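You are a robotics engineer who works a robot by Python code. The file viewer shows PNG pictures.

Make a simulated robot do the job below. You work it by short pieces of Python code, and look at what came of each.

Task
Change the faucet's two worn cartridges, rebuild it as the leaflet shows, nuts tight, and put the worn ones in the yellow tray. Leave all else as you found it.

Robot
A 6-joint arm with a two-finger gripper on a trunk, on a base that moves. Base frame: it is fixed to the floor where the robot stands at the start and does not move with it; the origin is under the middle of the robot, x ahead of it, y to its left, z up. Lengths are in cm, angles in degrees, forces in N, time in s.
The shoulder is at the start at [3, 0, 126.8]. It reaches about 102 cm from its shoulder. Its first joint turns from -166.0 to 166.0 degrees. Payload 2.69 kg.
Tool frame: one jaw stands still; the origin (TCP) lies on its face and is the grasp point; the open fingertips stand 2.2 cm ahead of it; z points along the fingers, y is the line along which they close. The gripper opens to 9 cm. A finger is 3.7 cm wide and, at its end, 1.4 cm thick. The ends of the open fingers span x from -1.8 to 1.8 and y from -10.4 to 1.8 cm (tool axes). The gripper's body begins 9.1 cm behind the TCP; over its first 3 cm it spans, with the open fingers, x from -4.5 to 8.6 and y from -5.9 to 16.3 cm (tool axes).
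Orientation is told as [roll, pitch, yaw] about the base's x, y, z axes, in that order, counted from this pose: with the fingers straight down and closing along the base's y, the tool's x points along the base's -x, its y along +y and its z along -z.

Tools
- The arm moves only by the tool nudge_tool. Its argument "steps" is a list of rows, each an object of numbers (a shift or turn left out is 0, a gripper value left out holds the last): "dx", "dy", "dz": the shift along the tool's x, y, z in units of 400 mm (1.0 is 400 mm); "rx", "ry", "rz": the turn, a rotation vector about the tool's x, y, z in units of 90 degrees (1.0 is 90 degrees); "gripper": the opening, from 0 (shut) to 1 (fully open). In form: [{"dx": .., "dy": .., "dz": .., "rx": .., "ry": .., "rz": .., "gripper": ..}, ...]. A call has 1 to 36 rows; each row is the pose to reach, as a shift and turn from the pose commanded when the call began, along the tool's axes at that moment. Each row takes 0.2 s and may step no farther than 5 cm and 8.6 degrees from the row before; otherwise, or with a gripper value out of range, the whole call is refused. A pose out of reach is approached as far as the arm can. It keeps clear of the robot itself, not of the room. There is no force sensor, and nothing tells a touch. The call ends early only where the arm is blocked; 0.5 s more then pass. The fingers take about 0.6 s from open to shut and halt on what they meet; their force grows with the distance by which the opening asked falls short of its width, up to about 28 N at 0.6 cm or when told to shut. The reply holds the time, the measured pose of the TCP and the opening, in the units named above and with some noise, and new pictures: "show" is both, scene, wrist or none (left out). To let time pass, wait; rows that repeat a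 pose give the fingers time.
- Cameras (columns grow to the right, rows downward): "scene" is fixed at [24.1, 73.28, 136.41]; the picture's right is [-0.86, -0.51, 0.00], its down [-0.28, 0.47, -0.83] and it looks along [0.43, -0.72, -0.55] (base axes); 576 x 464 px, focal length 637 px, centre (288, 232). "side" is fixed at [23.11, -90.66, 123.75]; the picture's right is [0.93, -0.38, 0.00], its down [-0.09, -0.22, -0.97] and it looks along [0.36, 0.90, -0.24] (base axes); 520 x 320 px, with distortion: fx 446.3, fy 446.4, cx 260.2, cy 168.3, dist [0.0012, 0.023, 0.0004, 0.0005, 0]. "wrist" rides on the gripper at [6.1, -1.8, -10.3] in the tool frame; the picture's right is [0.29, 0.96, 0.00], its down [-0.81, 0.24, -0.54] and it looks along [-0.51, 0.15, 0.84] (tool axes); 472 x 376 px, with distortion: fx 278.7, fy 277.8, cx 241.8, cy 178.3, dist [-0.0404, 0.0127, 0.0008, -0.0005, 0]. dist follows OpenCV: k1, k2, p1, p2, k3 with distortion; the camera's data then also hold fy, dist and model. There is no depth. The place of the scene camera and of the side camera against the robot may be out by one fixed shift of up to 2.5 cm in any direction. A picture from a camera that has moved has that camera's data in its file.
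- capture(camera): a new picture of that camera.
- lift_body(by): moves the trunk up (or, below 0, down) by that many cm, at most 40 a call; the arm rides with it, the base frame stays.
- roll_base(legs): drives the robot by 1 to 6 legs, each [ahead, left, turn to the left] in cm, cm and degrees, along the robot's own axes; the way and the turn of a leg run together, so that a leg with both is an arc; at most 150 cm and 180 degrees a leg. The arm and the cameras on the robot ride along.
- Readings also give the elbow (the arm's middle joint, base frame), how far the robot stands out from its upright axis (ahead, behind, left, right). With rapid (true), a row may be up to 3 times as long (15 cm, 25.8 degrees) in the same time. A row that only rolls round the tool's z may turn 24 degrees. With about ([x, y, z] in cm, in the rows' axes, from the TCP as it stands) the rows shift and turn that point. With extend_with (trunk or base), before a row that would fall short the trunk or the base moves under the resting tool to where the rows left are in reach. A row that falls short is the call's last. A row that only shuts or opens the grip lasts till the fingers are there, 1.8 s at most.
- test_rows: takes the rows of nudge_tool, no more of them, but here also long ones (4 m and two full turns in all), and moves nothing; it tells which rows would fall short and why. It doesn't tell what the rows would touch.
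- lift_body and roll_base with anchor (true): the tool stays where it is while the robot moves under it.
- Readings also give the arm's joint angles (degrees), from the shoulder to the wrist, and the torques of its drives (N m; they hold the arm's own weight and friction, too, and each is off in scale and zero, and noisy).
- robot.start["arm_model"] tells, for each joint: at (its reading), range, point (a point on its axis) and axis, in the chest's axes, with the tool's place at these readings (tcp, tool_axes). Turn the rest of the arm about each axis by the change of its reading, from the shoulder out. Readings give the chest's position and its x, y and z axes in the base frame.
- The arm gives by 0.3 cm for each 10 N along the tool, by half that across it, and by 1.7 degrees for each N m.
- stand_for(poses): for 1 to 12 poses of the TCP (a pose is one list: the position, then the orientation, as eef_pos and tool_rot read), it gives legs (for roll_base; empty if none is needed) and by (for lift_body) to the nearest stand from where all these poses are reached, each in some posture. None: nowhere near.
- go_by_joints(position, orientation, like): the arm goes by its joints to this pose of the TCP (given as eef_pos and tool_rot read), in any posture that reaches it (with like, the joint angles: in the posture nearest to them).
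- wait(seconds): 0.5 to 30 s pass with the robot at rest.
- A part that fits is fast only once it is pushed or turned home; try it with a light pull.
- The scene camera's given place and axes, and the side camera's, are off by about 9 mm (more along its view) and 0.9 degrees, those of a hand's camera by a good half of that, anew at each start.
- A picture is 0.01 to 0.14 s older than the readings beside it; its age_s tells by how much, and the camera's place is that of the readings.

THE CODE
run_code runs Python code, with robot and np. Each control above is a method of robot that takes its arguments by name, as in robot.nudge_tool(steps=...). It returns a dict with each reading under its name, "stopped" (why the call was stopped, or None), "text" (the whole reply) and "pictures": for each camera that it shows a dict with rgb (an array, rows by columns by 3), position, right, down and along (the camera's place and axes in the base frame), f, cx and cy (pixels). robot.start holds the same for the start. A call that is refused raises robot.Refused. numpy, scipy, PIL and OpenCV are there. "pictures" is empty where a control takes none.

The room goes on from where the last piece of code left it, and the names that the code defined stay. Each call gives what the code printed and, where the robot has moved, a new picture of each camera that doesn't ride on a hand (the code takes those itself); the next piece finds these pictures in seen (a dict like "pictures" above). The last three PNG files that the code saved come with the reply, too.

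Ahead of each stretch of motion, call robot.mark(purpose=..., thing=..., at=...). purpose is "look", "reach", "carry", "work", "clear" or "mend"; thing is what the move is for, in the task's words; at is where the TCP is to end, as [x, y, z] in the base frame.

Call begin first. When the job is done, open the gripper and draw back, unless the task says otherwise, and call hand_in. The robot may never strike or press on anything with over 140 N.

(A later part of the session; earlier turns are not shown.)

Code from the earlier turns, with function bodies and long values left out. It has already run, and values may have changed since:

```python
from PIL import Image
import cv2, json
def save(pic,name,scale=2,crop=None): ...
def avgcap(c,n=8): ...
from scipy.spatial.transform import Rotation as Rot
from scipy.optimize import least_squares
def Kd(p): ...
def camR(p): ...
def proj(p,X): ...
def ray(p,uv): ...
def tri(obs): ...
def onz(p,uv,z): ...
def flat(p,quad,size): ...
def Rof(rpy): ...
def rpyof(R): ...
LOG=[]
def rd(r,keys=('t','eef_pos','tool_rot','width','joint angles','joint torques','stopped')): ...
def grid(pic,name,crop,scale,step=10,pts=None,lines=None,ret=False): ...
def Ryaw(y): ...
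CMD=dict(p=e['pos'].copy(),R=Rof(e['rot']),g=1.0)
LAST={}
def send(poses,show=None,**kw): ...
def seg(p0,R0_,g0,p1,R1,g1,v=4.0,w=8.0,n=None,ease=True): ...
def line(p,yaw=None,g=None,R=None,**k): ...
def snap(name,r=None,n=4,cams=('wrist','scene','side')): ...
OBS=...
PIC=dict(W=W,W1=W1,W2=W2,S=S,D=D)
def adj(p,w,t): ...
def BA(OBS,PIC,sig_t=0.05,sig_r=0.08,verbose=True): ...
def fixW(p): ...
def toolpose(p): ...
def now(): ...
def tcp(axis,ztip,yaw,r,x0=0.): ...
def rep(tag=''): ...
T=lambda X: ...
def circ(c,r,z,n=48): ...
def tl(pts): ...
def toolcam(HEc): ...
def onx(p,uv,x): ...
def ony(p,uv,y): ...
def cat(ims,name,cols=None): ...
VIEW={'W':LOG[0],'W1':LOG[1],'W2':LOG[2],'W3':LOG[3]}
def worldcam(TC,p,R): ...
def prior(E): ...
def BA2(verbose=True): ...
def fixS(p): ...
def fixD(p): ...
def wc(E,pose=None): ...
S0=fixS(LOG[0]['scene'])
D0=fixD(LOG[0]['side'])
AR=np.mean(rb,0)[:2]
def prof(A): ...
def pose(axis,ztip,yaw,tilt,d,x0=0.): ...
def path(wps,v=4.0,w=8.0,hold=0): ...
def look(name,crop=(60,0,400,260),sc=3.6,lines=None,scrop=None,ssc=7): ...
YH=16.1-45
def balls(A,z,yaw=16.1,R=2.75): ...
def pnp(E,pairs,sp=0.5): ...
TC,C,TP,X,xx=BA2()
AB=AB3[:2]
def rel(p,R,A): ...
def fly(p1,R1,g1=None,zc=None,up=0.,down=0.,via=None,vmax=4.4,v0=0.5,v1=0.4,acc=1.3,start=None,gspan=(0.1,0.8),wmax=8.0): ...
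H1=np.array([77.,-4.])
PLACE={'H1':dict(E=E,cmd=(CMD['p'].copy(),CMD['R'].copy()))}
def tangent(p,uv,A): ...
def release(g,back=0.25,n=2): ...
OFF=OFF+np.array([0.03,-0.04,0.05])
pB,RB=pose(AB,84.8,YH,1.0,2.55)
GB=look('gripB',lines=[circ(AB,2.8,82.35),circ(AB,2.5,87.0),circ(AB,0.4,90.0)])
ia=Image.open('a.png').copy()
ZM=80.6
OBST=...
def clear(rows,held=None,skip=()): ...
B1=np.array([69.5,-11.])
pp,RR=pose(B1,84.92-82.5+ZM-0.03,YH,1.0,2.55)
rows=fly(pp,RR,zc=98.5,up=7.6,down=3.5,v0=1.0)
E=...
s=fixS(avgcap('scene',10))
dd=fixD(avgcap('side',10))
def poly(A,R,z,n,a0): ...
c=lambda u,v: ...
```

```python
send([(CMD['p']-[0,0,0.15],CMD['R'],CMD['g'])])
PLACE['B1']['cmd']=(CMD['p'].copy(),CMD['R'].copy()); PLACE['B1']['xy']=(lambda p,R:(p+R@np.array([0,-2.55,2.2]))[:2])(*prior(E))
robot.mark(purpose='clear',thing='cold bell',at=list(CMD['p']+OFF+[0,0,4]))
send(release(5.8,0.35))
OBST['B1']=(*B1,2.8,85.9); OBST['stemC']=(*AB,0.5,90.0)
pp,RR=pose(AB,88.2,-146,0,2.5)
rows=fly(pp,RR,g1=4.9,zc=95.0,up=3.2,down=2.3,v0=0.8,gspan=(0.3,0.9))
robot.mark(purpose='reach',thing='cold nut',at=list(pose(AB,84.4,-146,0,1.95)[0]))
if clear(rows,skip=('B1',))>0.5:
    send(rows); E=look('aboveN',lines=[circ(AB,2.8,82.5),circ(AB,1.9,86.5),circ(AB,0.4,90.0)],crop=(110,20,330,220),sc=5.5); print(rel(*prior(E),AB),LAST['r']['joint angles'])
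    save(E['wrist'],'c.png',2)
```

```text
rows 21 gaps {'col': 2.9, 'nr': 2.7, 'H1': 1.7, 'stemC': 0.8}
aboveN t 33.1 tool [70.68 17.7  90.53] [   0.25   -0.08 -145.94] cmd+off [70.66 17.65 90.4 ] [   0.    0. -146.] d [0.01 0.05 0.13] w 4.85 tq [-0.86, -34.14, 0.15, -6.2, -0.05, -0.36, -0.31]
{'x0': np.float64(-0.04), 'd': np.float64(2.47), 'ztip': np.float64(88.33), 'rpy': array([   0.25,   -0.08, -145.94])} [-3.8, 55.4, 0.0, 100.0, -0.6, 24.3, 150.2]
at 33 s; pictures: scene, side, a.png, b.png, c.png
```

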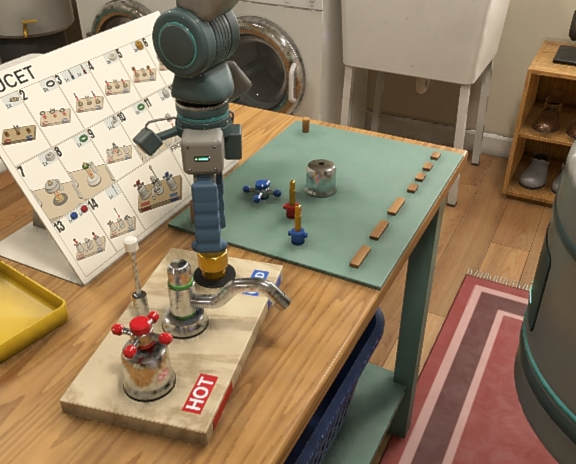

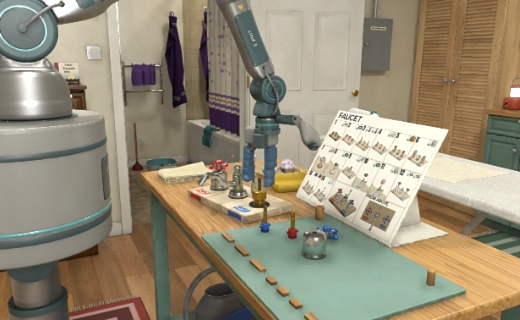

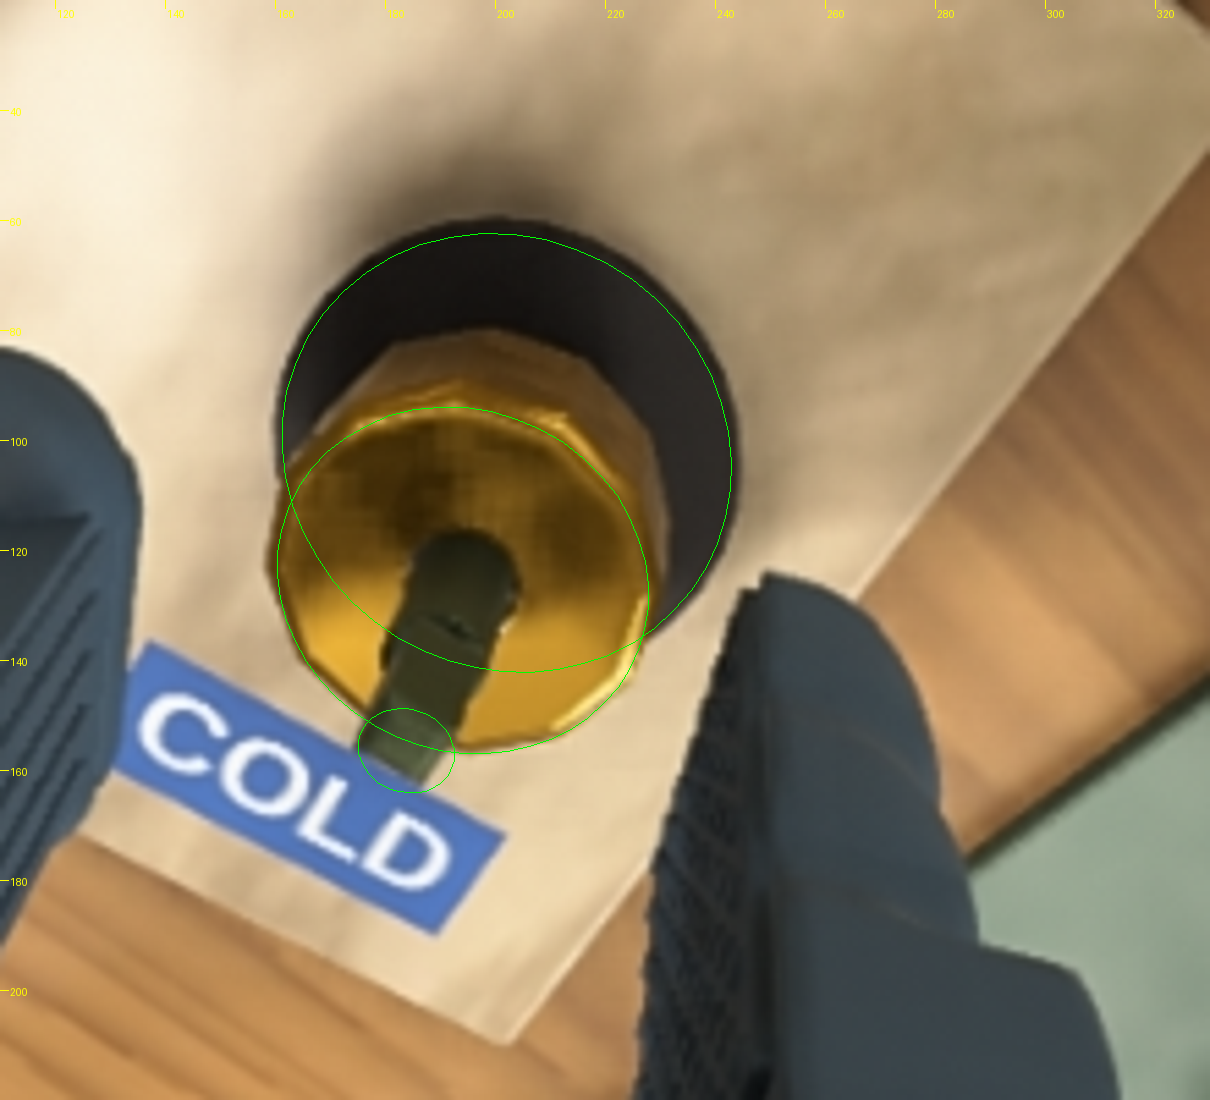

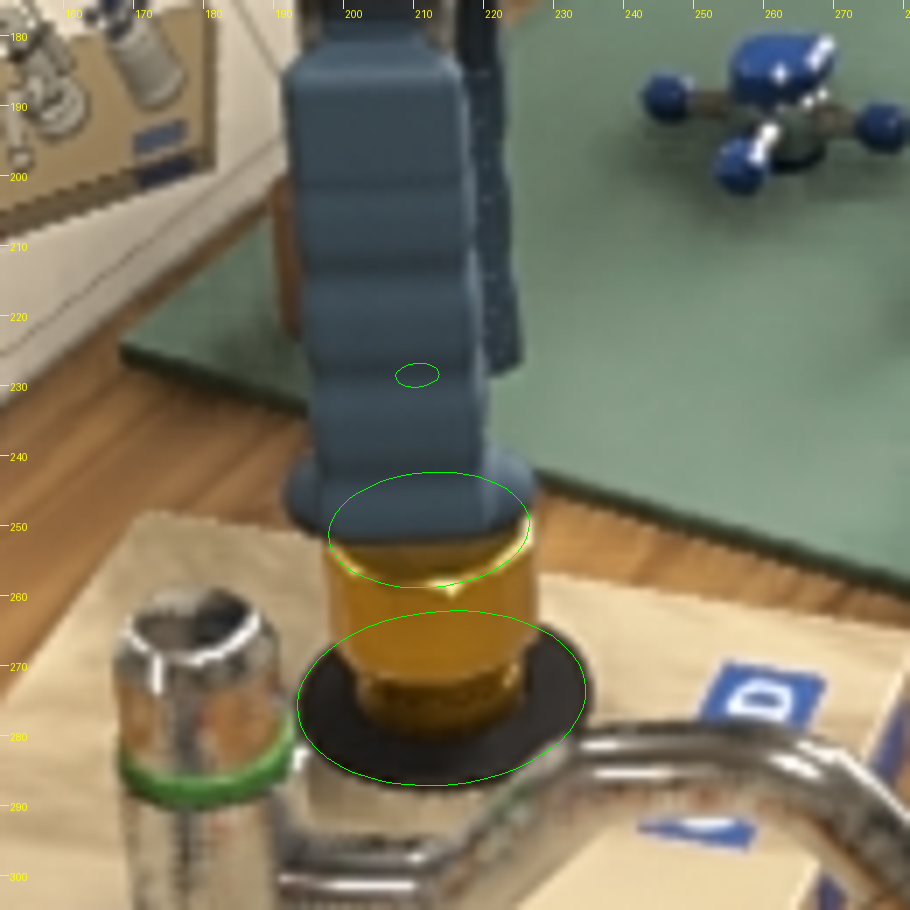

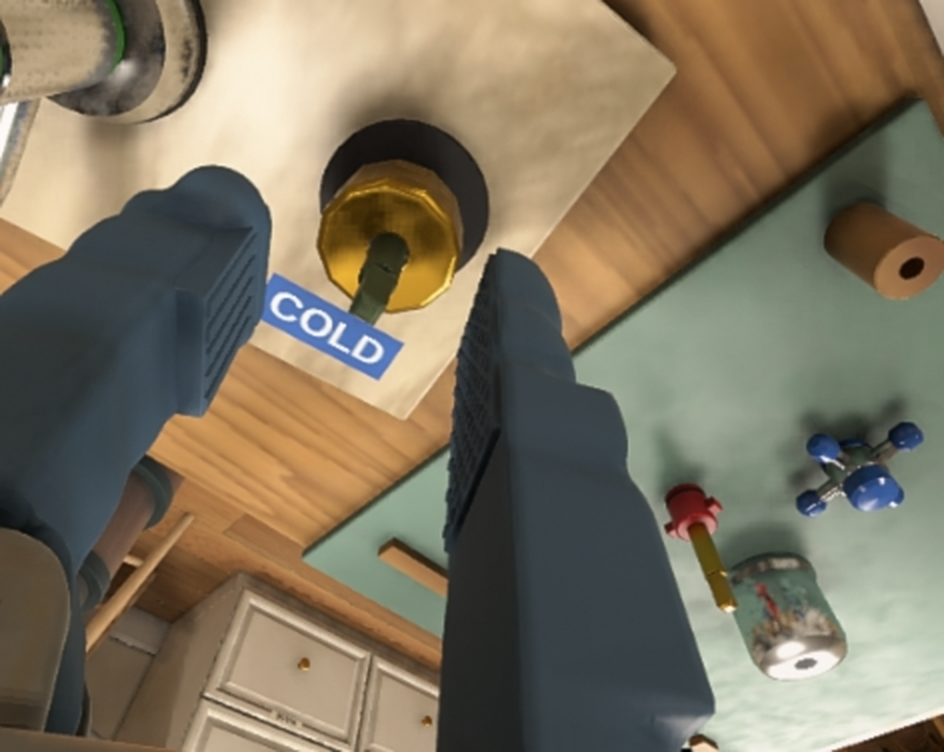

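```python
c=lambda u,v:(110+u/5.5,20+v/5.5)
OBS['W5']=dict(C=c(150,639),Dd=c(508,834),A=c(438,937),FR=c(509,1046),BR=(338.5,35),post1=(455.5,134),mat=(151.5,276),nr=(364.7,303)); VIEW['W5']=E; PIC['W5']=E['wrist']
TC,C,TP,X,xx=BA2(); SC=C['S'];DC=C['D']
AB3=np.mean([X[k] for k in('bb','bf','bm','bp')],0); print(AB3,X['A'],X['mat'],X['nb'],X['nr']); 
w=wc(E,TP['W5'])
pol=lambda q:(round(float(np.hypot(*q)),2),round(float(np.degrees(np.arctan2(q[1],q[0]))),1))
print([pol(onz(w,c(*uv),84.25)[:2]-AB3[:2]) for uv in [(390,345),(487,328),(587,358),(653,437),(668,520)]])
print([pol(onz(w,c(*uv),86.35)[:2]-AB3[:2]) for uv in [(265,565),(283,478),(300,660),(460,752),(560,740),(632,685),(460,380),(562,412)]])
def edges(cam,A,r,z,kind='dark',span=0.35,n=72,mask=None):
    """radial edge points of a flat ring, in the plane z"""
    im=cv2.GaussianBlur(cam['rgb'].astype(np.float32),(0,0),0.6); from scipy.ndimage import map_coordinates
    ch={'dark':lambda i:i.mean(2),'light':lambda i:-i.mean(2),'blue':lambda i:i[...,1]-i[...,2],'red':lambda i:i[...,1]-i[...,0],'brass':lambda i:i[...,2]-i[...,0]}[kind](im)
    out=[]; rs=np.linspace(r-span,r+span,57)
    for a in np.arange(n)*2*np.pi/n:
        if mask and not mask(np.degrees(a)): continue
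        Xs=np.c_[A[0]+rs*np.cos(a),A[1]+rs*np.sin(a),np.full(len(rs),z)]; uv=proj(cam,Xs)
        if uv.min()<2 or uv[:,0].max()>im.shape[1]-2 or uv[:,1].max()>im.shape[0]-2: continue
        v=map_coordinates(ch,[uv[:,1]-.5,uv[:,0]-.5],order=3,prefilter=True) if False else cv2.remap(ch,(uv[:,0]-.5).astype(np.float32)[None],(uv[:,1]-.5).astype(np.float32)[None],cv2.INTER_CUBIC)[0]
        g=np.convolve(np.gradient(v),np.ones(5)/5,'same'); k=np.argmax(g)
        if 3<k<len(rs)-4: out.append((*Xs[k,:2],g[k]))
    return np.array(out)
def fitc(pts,A,r,fixr=False):
    g=pts[:,2]; pts=pts[g>0.45*np.percentile(g,75)]
    f=lambda x:np.r_[np.hypot(pts[:,0]-x[0],pts[:,1]-x[1])-x[2],(x[2]-r)*(100 if fixr else 0.01)]
    s=least_squares(f,[A[0],A[1],r],loss='cauchy',f_scale=0.025); return s.x,len(pts),round(float(np.median(np.abs(s.fun))),3)
print('gasket',fitc(edges(w,AB,2.85,82.4),AB,2.85), fitc(edges(fixS(PLACE['B1']['E']['scene']),AB,2.85,82.4),AB,2.85))
print(rel(*TP['W5'],AB3[:2]))
```

```text
cost 75.11034227374411 359 S [-0.05  0.47  0.28 -0.61  1.05  0.37] D [0.04 0.04 0.31 1.68 1.2  1.36] 
HE [ 0.32 -0.08 -0.08  0.24 -0.05 -0.65] [0.16 0.12 0.16 0.03 0.08 0.11] [  6.54  -1.68 -10.79] 
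grip [ 1.51 -4.39  2.16  1.35 -7.44 -3.2  -5.58 -2.6  -3.92 -2.63]
W [-0.34  0.   -0.06  0.   -0.01 -0.03] [ 44.75 -18.53 108.93] [-0.19 -0.11  0.01]
W1 [ 0.06 -0.08 -0.05 -0.01  0.02  0.03] [ 57.64  -4.37 108.69] [ 0.09  0.03 -0.13]
W2 [ 0.18 -0.06  0.36 -0.07  0.05  0.01] [ 65.43  12.78 102.16] [ -0.1   -0.1  -14.85]
W3 [-0.02 -0.02 -0.03  0.07 -0.02 -0.02] [69.74 20.27 94.67] [  0.1   -0.08 -28.92]
W4 [ 0.06  0.22  0.02  0.01  0.   -0.02] [70.72 22.18 90.8 ] [  7.84   0.16 -28.97]
W5 [-0.05  0.16 -0.03  0.   -0.03  0.04] [70.68 17.67 90.57] [   0.2    -0.24 -145.96]
[[ 0.52  0.08]
 [ 0.6  -1.2 ]
 [ 0.15 -0.08]
 [-0.68  0.03]]
[69.28 19.73 89.61] [63.31 15.06 82.35] [49.62  8.2  80.45] [64.83  4.77 87.22] [69.44 -1.25 87.18]
[(2.11, 78.1), (2.05, 47.8), (2.08, 16.4), (2.05, -15.2), (2.03, -43.2)]
[(2.09, 136.3), (2.06, 108.9), (2.09, 166.8), (2.07, -136.6), (2.09, -105.1), (2.08, -75.7), (2.06, 47.5), (2.05, 18.7)]
gasket (array([69.22, 19.68,  2.93]), 52, 0.013) (array([69.29, 19.67,  2.91]), 52, 0.041)
{'x0': np.float64(0.0), 'd': np.float64(2.49), 'ztip': np.float64(88.37), 'rpy': array([   0.2 ,   -0.24, -145.96])}
at 33 s; pictures: none, as the robot has not moved
```

```python
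AB=np.array([69.27,19.71]); OFF=TP['W5'][0]-CMD['p']; print(OFF)
YN=-148.5
pN,RN=pose(AB,84.45,YN,0,2.0)
send(path([(*pose(AB,84.7,YN,0,2.35),4.7,dict(n=4)),(pN,RN,4.3,dict(n=2)),(pN,RN,2.8,dict(n=1))],hold=1))
GN=E=look('gripN',lines=[circ(AB,2.92,82.4),poly(AB,2.07,86.35,12,16.5),circ(AB,0.4,90.0)],crop=(110,40,330,240),sc=5.5); print(rel(*prior(E),AB))
w=wc(E); print('gasket',fitc(edges(w,AB,2.92,82.4),AB,2.92,True))
```

```text
[-0.11  0.11  0.06]
gripN t 35.1 tool [70.31 18.06 86.62] [   0.07   -0.18 -148.27] cmd+off [70.31 18.   86.65] [   0.     0.  -148.5] d [-0.    0.05 -0.03] w 3.92 tq [0.42, -35.8, -0.45, -6.34, -0.22, -0.3, -0.14]
{'x0': np.float64(-0.01), 'd': np.float64(1.96), 'ztip': np.float64(84.42), 'rpy': array([   0.07,   -0.18, -148.27])}
gasket (array([69.29, 19.81,  2.92]), 34, 0.007)
at 35 s; pictures: scene, side, a.png, b.png
```

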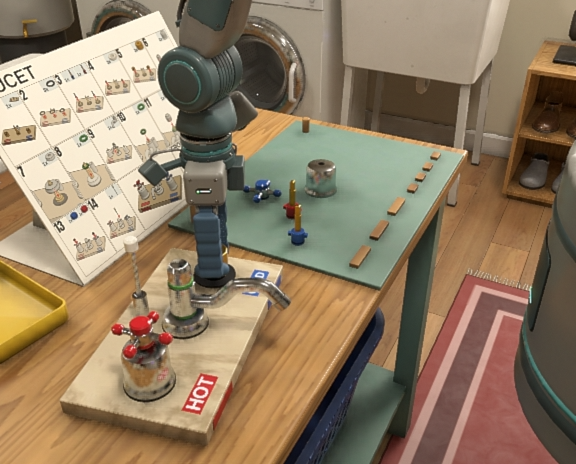

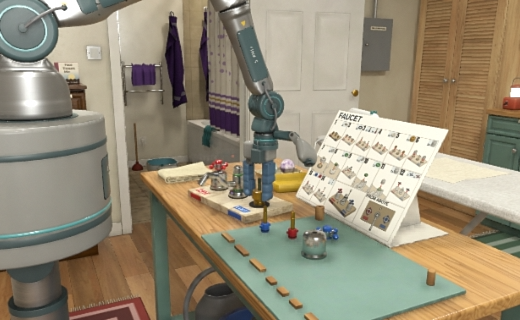

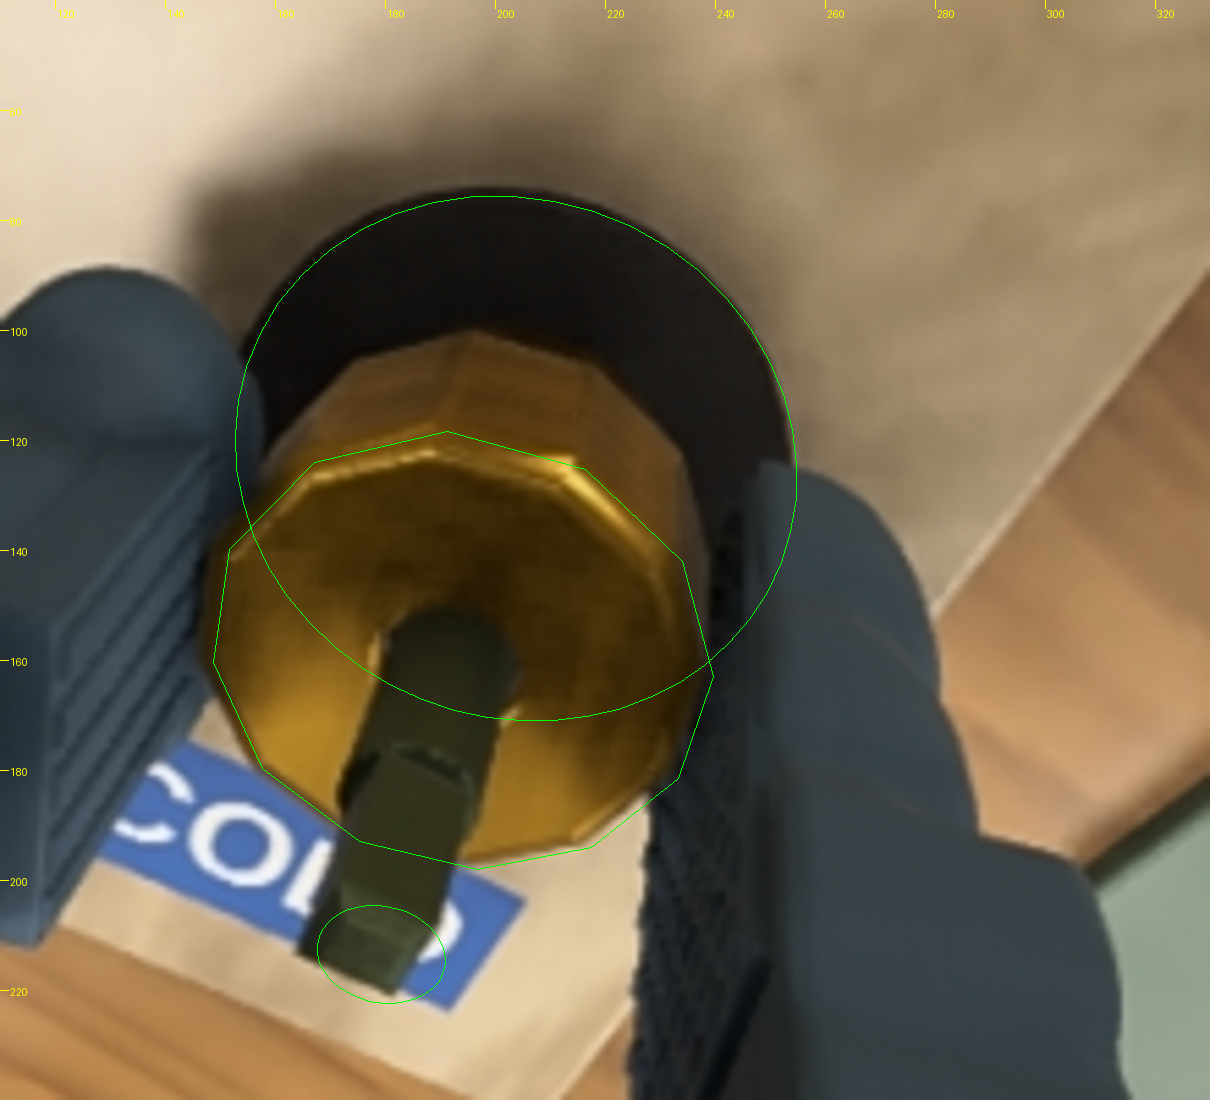

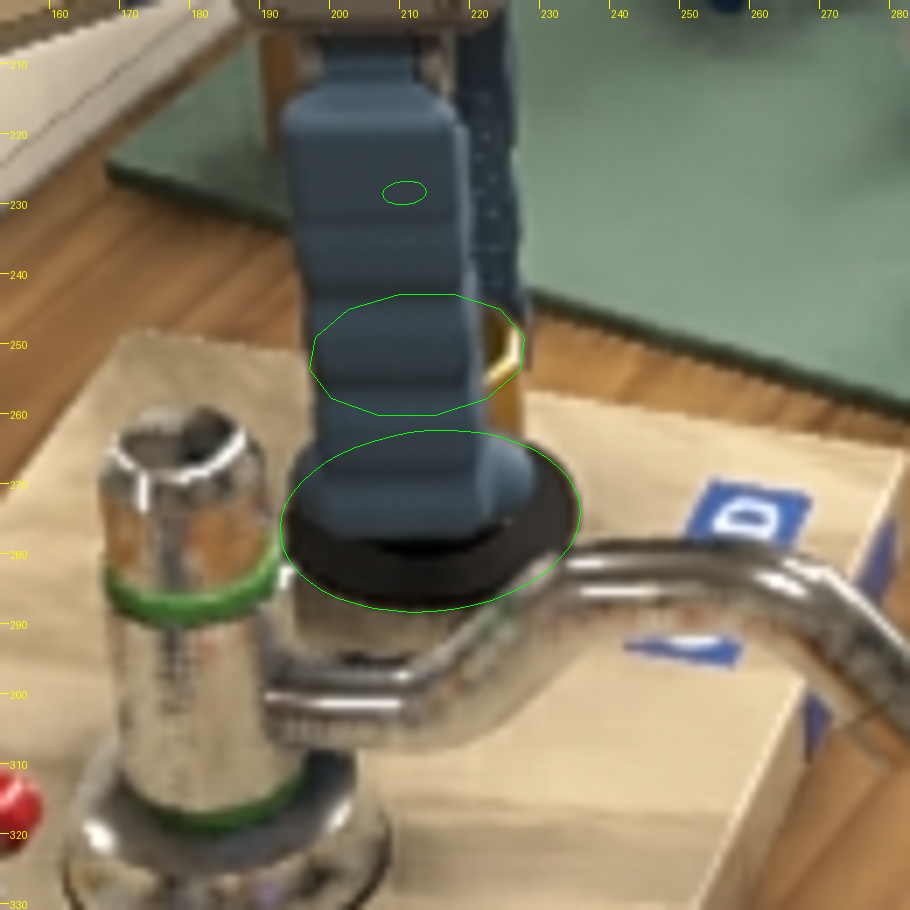

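```python
def turn(dyaw,dz=0.,step=15.,about=(0,-2.03,0),first=None):
    n=int(np.ceil(abs(dyaw)/step)); fr=np.arange(1,n+1)/n
    rows=[dict(dz=float(-dz*f/40),rz=float(-dyaw*f/90),gripper=float(CMD['g'])) for f in fr]
    r=robot.nudge_tool(steps=rows,about=list(map(float,about))); LAST['r']=r
    a=np.array(about,float); c=CMD['p']+CMD['R']@(a+[0,0,-dz]); R=CMD['R']@Rot.from_euler('z',-dyaw,degrees=True).as_matrix()
    CMD.update(p=c-R@a,R=R)
    if r['stopped']: print('STOPPED',r['text'])
    return r
def nutlook(name,A,z=86.35):
    E=snap(name); p,R=prior(E); w=wc(E)
    print(name,'t',LAST['r']['t'],rel(p,R,A),'cmd yaw',round(rpyof(CMD['R'])[2],2),'d',p-CMD['p']-OFF,'w',E['width'],'tq',E['tq'],'j7',E['q'][-1])
    tc=dict(TC); tc['rgb']=E['wrist']['rgb']
    L=poly((0,-2.04),2.07,2.2-1.93,12,0)
    return E,grid(tc,None,(130,60,280,230),4.4,20,lines=[proj(tc,L)],ret=True)
robot.mark(purpose='work',thing='cold nut',at=list(pose(AB,84.7,160,0,2.0)[0]))
E0,i0=nutlook('n0',AB)
turn(8,0,4); E,i1=nutlook('n8',AB)
turn(22,0.01,7.5); E,i2=nutlook('n30',AB)
cat([i0,i1,i2],'a.png')
```

```text
n0 t 35.1 {'x0': np.float64(-0.01), 'd': np.float64(1.96), 'ztip': np.float64(84.42), 'rpy': array([   0.07,   -0.18, -148.27])} cmd yaw -148.5 d [-0.    0.05 -0.03] w 3.92 tq [0.42, -35.8, -0.45, -6.34, -0.22, -0.3, -0.14] j7 152.7
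n8 t 35.9 {'x0': np.float64(0.03), 'd': np.float64(1.82), 'ztip': np.float64(84.3), 'rpy': array([  -0.04,   -0.03, -140.56])} cmd yaw -140.5 d [-0.14  0.12 -0.15] w 3.92 tq [0.87, -35.87, -0.47, -5.78, -0.34, -0.64, -0.23] j7 144.8
n30 t 36.8 {'x0': np.float64(-0.01), 'd': np.float64(2.09), 'ztip': np.float64(84.37), 'rpy': array([  -0.04,   -0.13, -118.43])} cmd yaw -118.5 d [ 0.08 -0.04 -0.09] w 3.92 tq [-0.24, -36.24, -0.03, -6.61, -0.03, -0.48, -0.14] j7 123.4
at 37 s; pictures: scene, side, a.png
```

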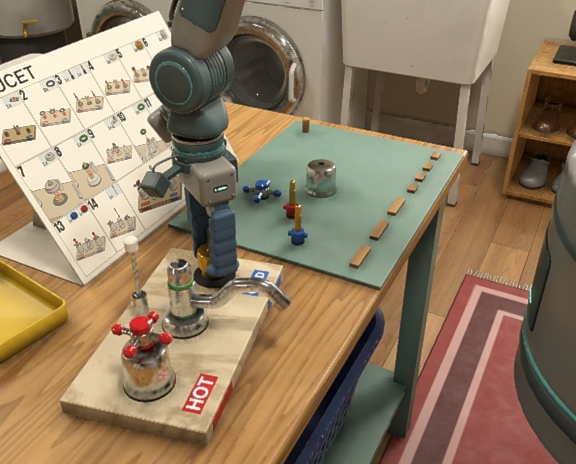

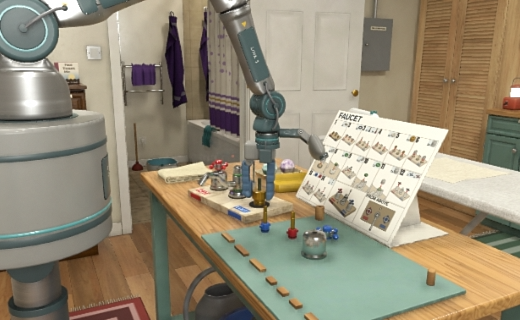

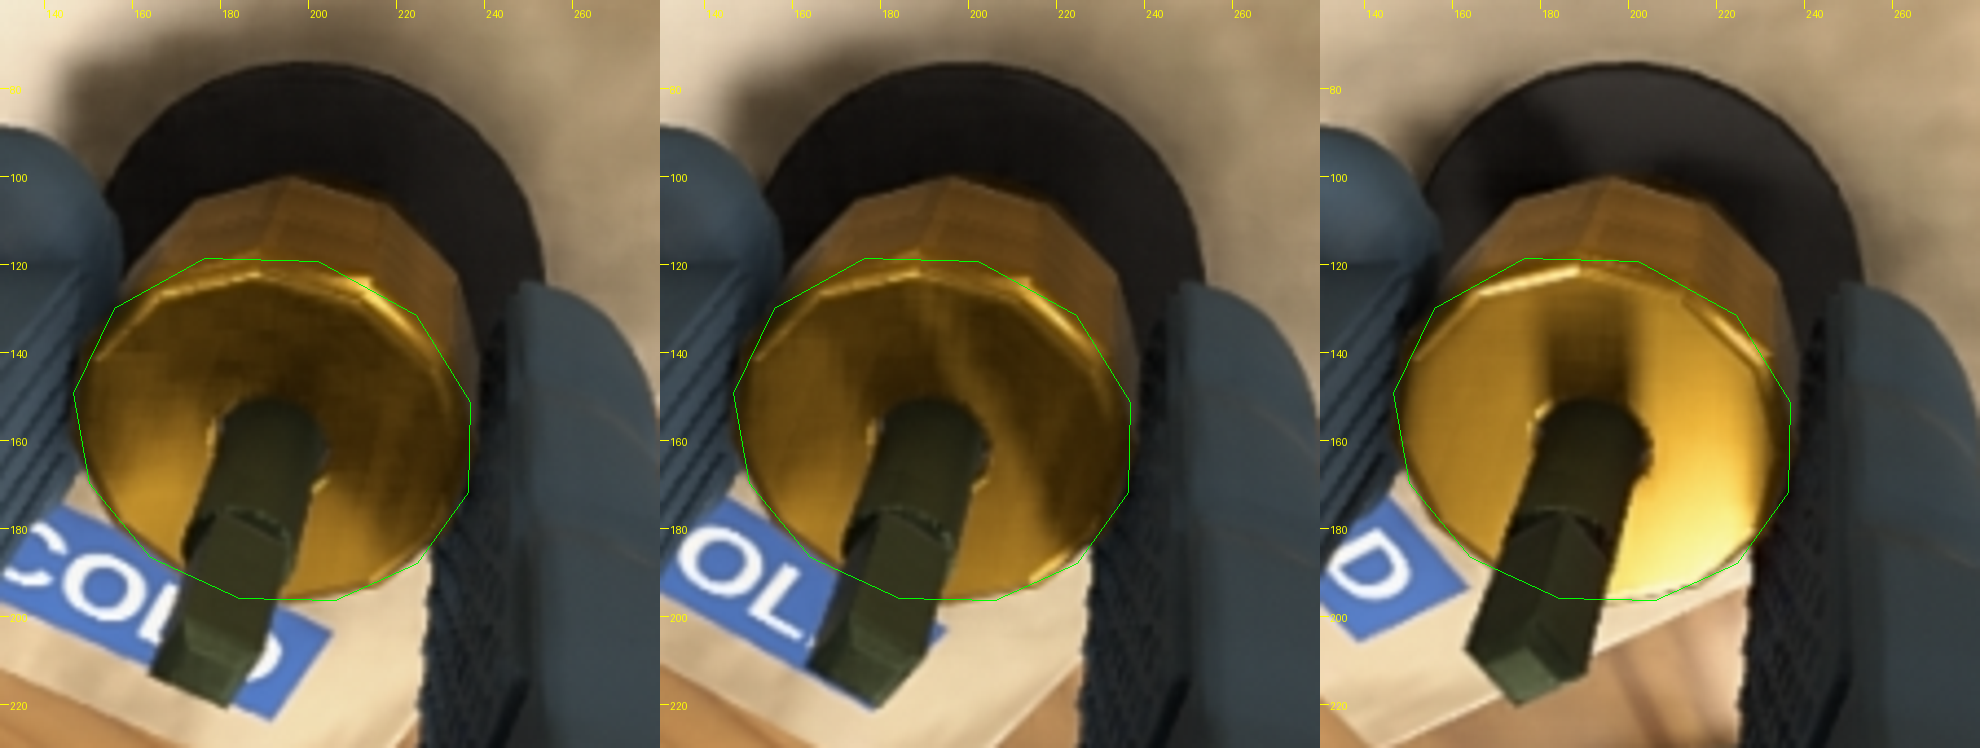

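```python
def stemlook(name,A):
    E=snap(name); p,R=prior(E)
    print(name,'t',LAST['r']['t'],rel(p,R,A),'cmd yaw',round(rpyof(CMD['R'])[2],2),'cmd ztip',round(CMD['p'][2]+OFF[2]-2.2,2),'d',p-CMD['p']-OFF,'w',E['width'],'tq',E['tq'],'j7',E['q'][-1])
    tc=dict(TC); tc['rgb']=E['wrist']['rgb']
    pts=proj(tc,[[0,-2.04,2.2-(90.0-84.42)+k*0.5] for k in range(5)])
    return E,grid(tc,None,(130,60,280,230),4.4,20,pts=pts,ret=True)
turn(135,0.2,15); E,i3=stemlook('n165',AB)
cat([i2,i3],'a.png')
```

```text
Traceback (most recent call last):
  File "code31", line 8, in <module>
    turn(135,0.2,15); E,i3=stemlook('n165',AB)
    ~~~~^^^^^^^^^^^^
  File "code30", line 5, in turn
    r=robot.nudge_tool(steps=rows,about=list(map(float,about))); LAST['r']=r
Refused: row 1 steps farther than a row can; nothing moved
at 37 s; pictures: scene, side
```

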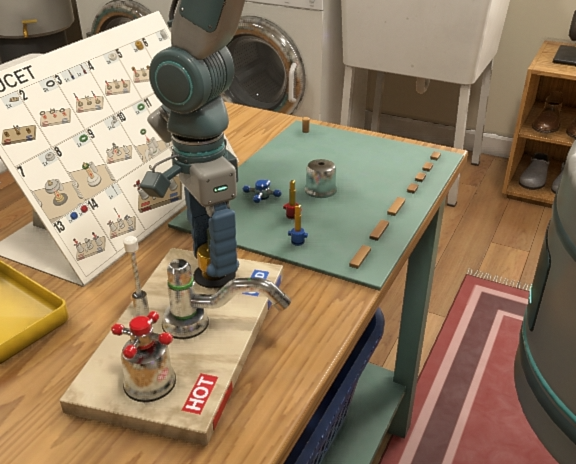

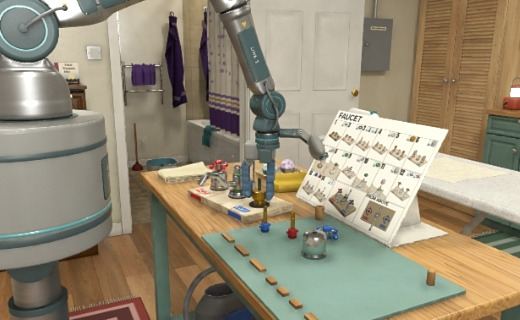

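```python
turn(135,0.2,8.5); E,i3=stemlook('n165',AB)
cat([i2,i3],'a.png')
```

```text
n165 t 40.4 {'x0': np.float64(0.32), 'd': np.float64(2.0), 'ztip': np.float64(84.42), 'rpy': array([-0.18, -0.55, 17.18])} cmd yaw 16.5 cmd ztip 84.66 d [ 0.28  0.04 -0.24] w 3.92 tq [0.33, -36.53, -0.73, -2.95, -0.08, 0.98, -0.19] j7 -9.0
at 40 s; pictures: scene, side, a.png
```

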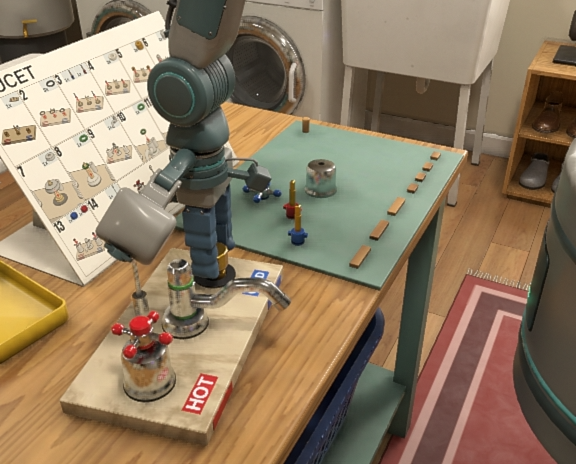

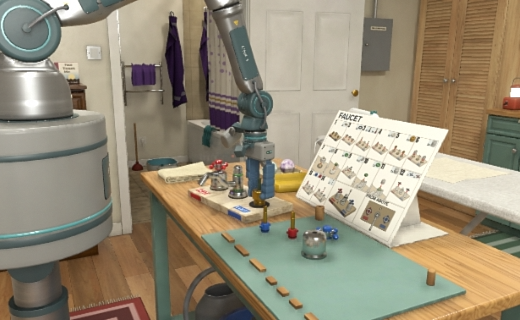

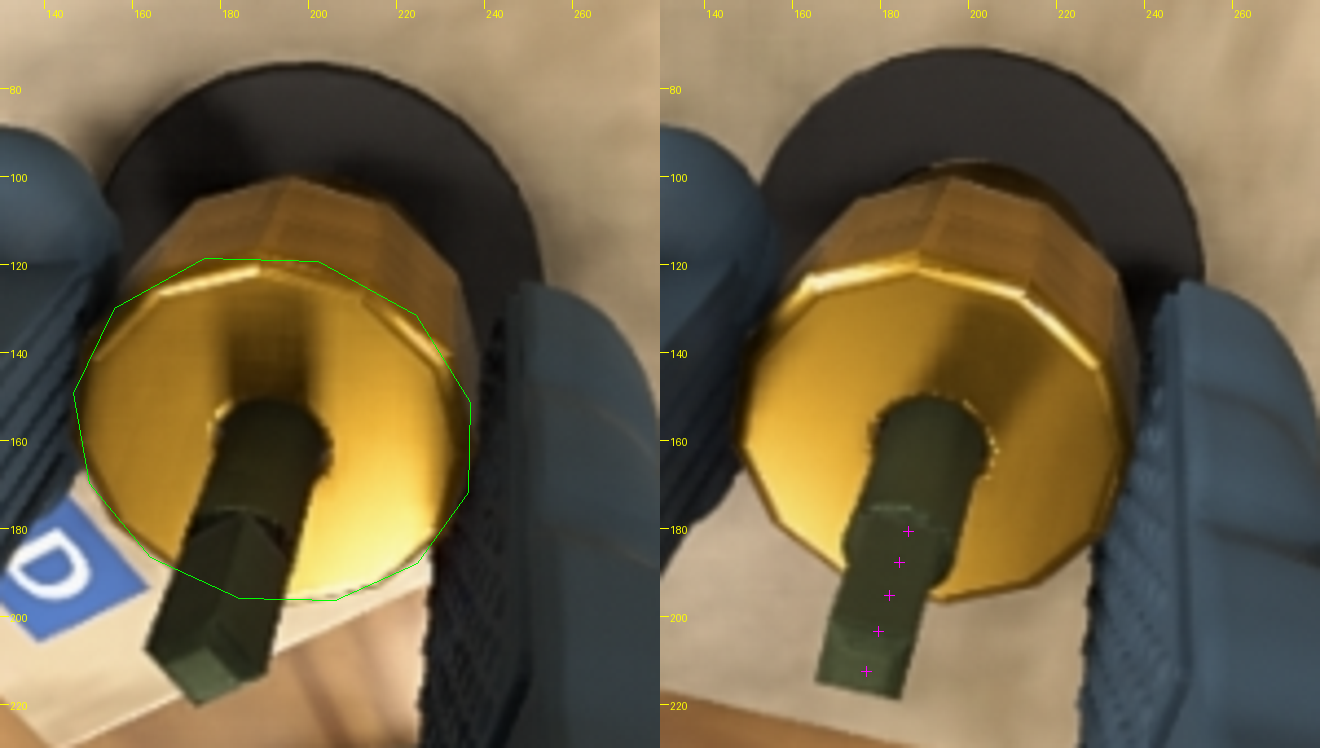

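```python
En=E
w=wc(E); print('gasket',fitc(edges(w,AB,2.92,82.4),AB,2.92,True))
save(E['wrist'],'a.png',2.8)
s=fixS(E['scene']); s0=fixS(LOG[-2]['scene'])
cat([grid(s0,None,(90,180,290,340),4,20,ret=True),grid(s,None,(90,180,290,340),4,20,ret=True)],'b.png')
cat([grid(fixD(LOG[-2]['side']),None,(200,120,300,220),7,20,ret=True),grid(fixD(E['side']),None,(200,120,300,220),7,20,ret=True)],'c.png')
print(LAST['r']['text'])
```

```text
gasket (array([69.42, 19.66,  2.92]), 32, 0.007)
t: 40.4
eef_pos: [68.98, 21.7, 86.67]
tool_rot: [-0.2, -0.5, 17.1]
width: 3.92
joint angles: [-8.1, 59.1, 0.0, 101.4, -0.2, 18.7, -9.0]
joint torques: [0.33, -36.53, -0.73, -2.95, -0.08, 0.98, -0.19]
elbow: [51.75, 19.62, 144.34]
joints allow a turn about the tool's z of: [180.0, -160.0]
trunk travel left (down, up): [-33.7, 20.3]
robot x, y, heading: [12.5, 14.01, -0.4]
stands out: [61.3, 27.0, 27.0, 27.0]
chest position: [13.26, 14.31, 127.28]
chest axes: [[1.0, -0.002, -0.0051], [0.002, 1.0, -0.0007], [0.0051, 0.0007, 1.0]]
at 40 s; pictures: a.png, b.png, c.png
```

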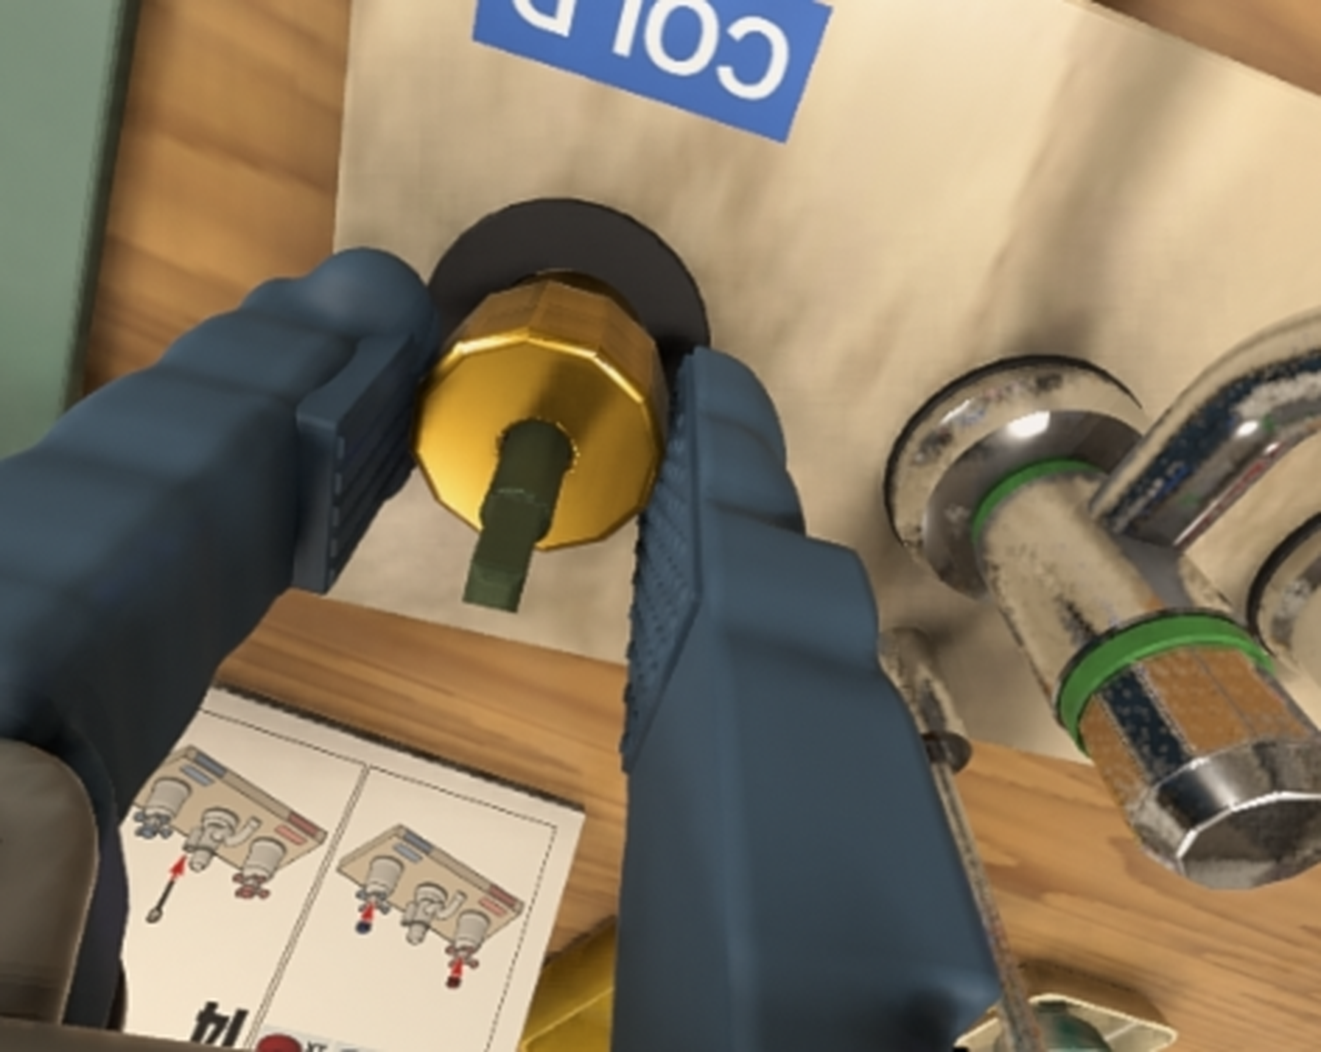

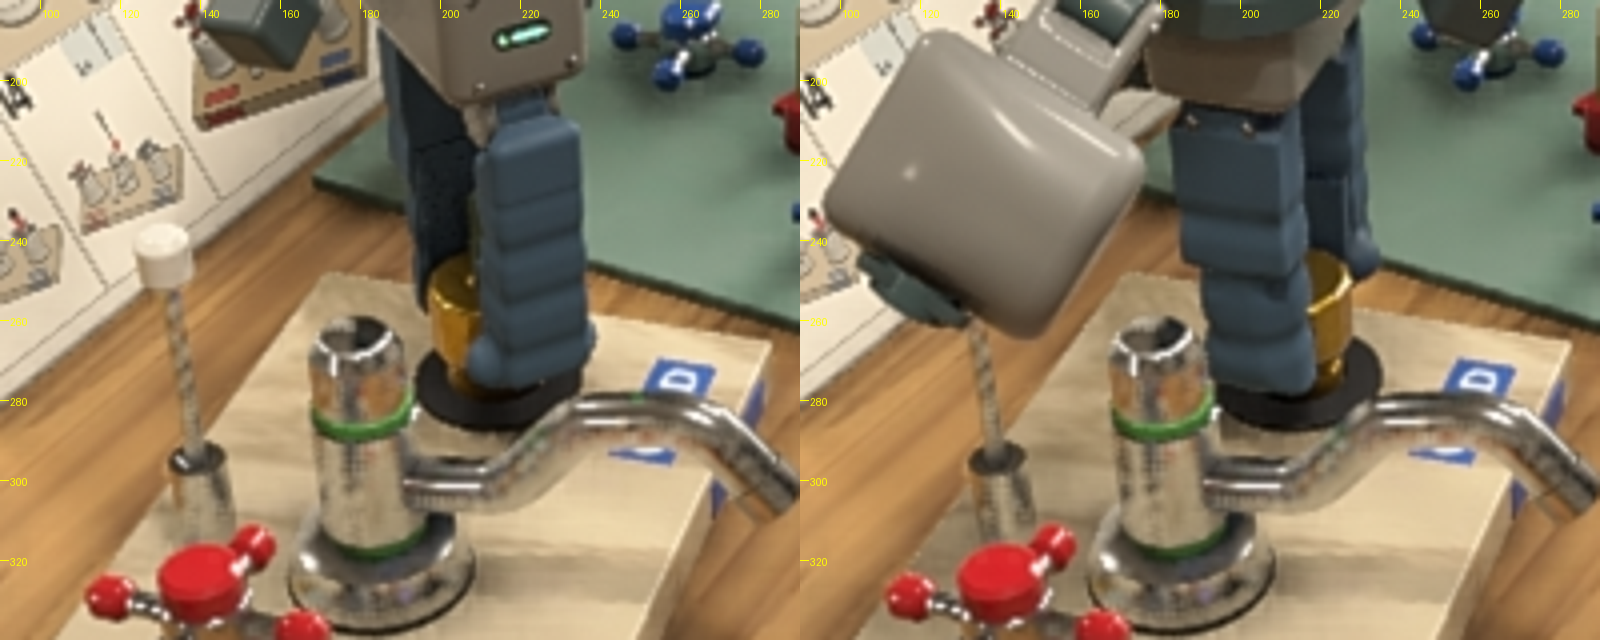

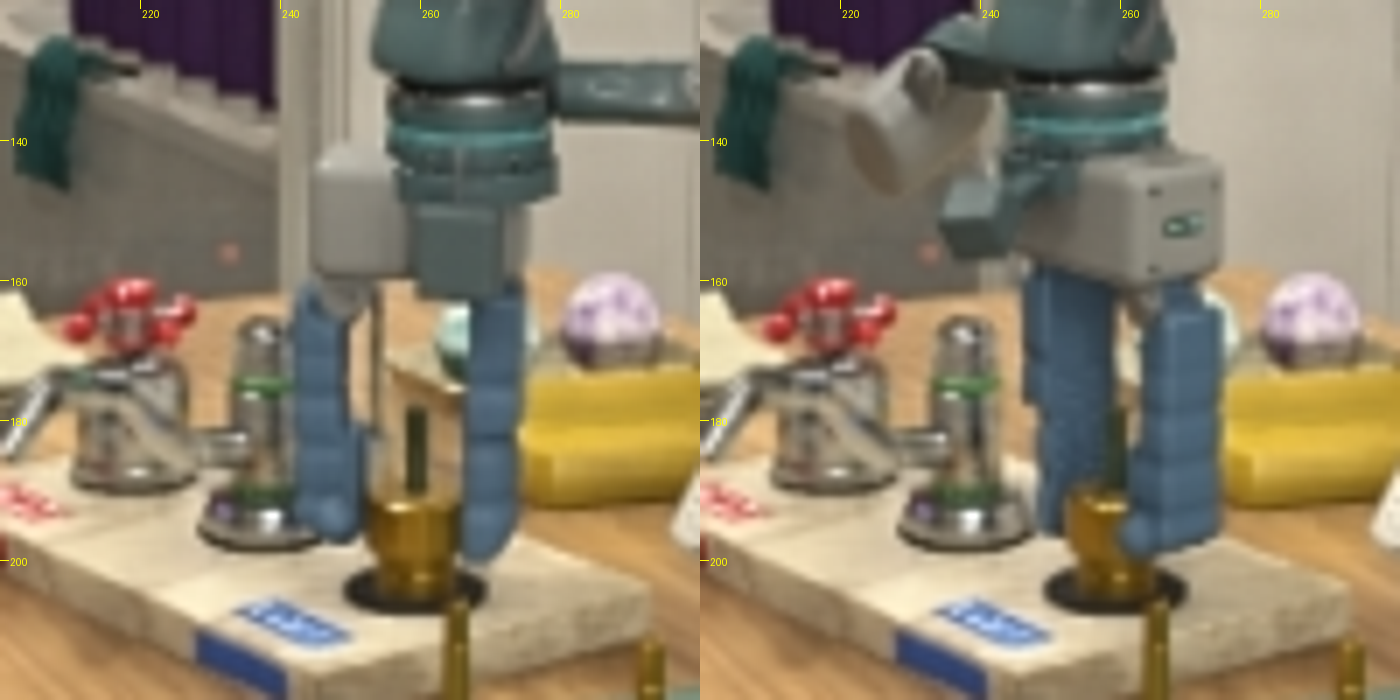

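```python
w=wc(E)
nm=['B','C','Dd','LL']
cat([grid(w,None,tuple(int(v) for v in np.r_[np.maximum(proj(w,X[k])[0]-14,0),np.maximum(proj(w,X[k])[0]-14,0)+28]),12,5,pts=proj(w,X[k]),ret=True) for k in nm],'a.png')
print({k:proj(w,X[k])[0] for k in nm})
a,b=LOG[-2]['wrist'],E['wrist']
cat([grid(a,None,(140,60,260,230),6,10,ret=True),grid(b,None,(140,60,260,230),6,10,ret=True)],'b.png')
g=lambda im:dict(rgb=np.clip(255*(im['rgb']/255.)**0.45,0,255).astype(np.uint8))
cat([grid(g(a),None,(140,60,260,230),6,10,ret=True),grid(g(b),None,(140,60,260,230),6,10,ret=True)],'c.png')
```

```text
{'B': array([300.08,   2.  ]), 'C': array([282.9 ,  50.07]), 'Dd': array([171.69,  12.42]), 'LL': array([208.73, 290.12])}
at 40 s; pictures: a.png, b.png, c.png
```

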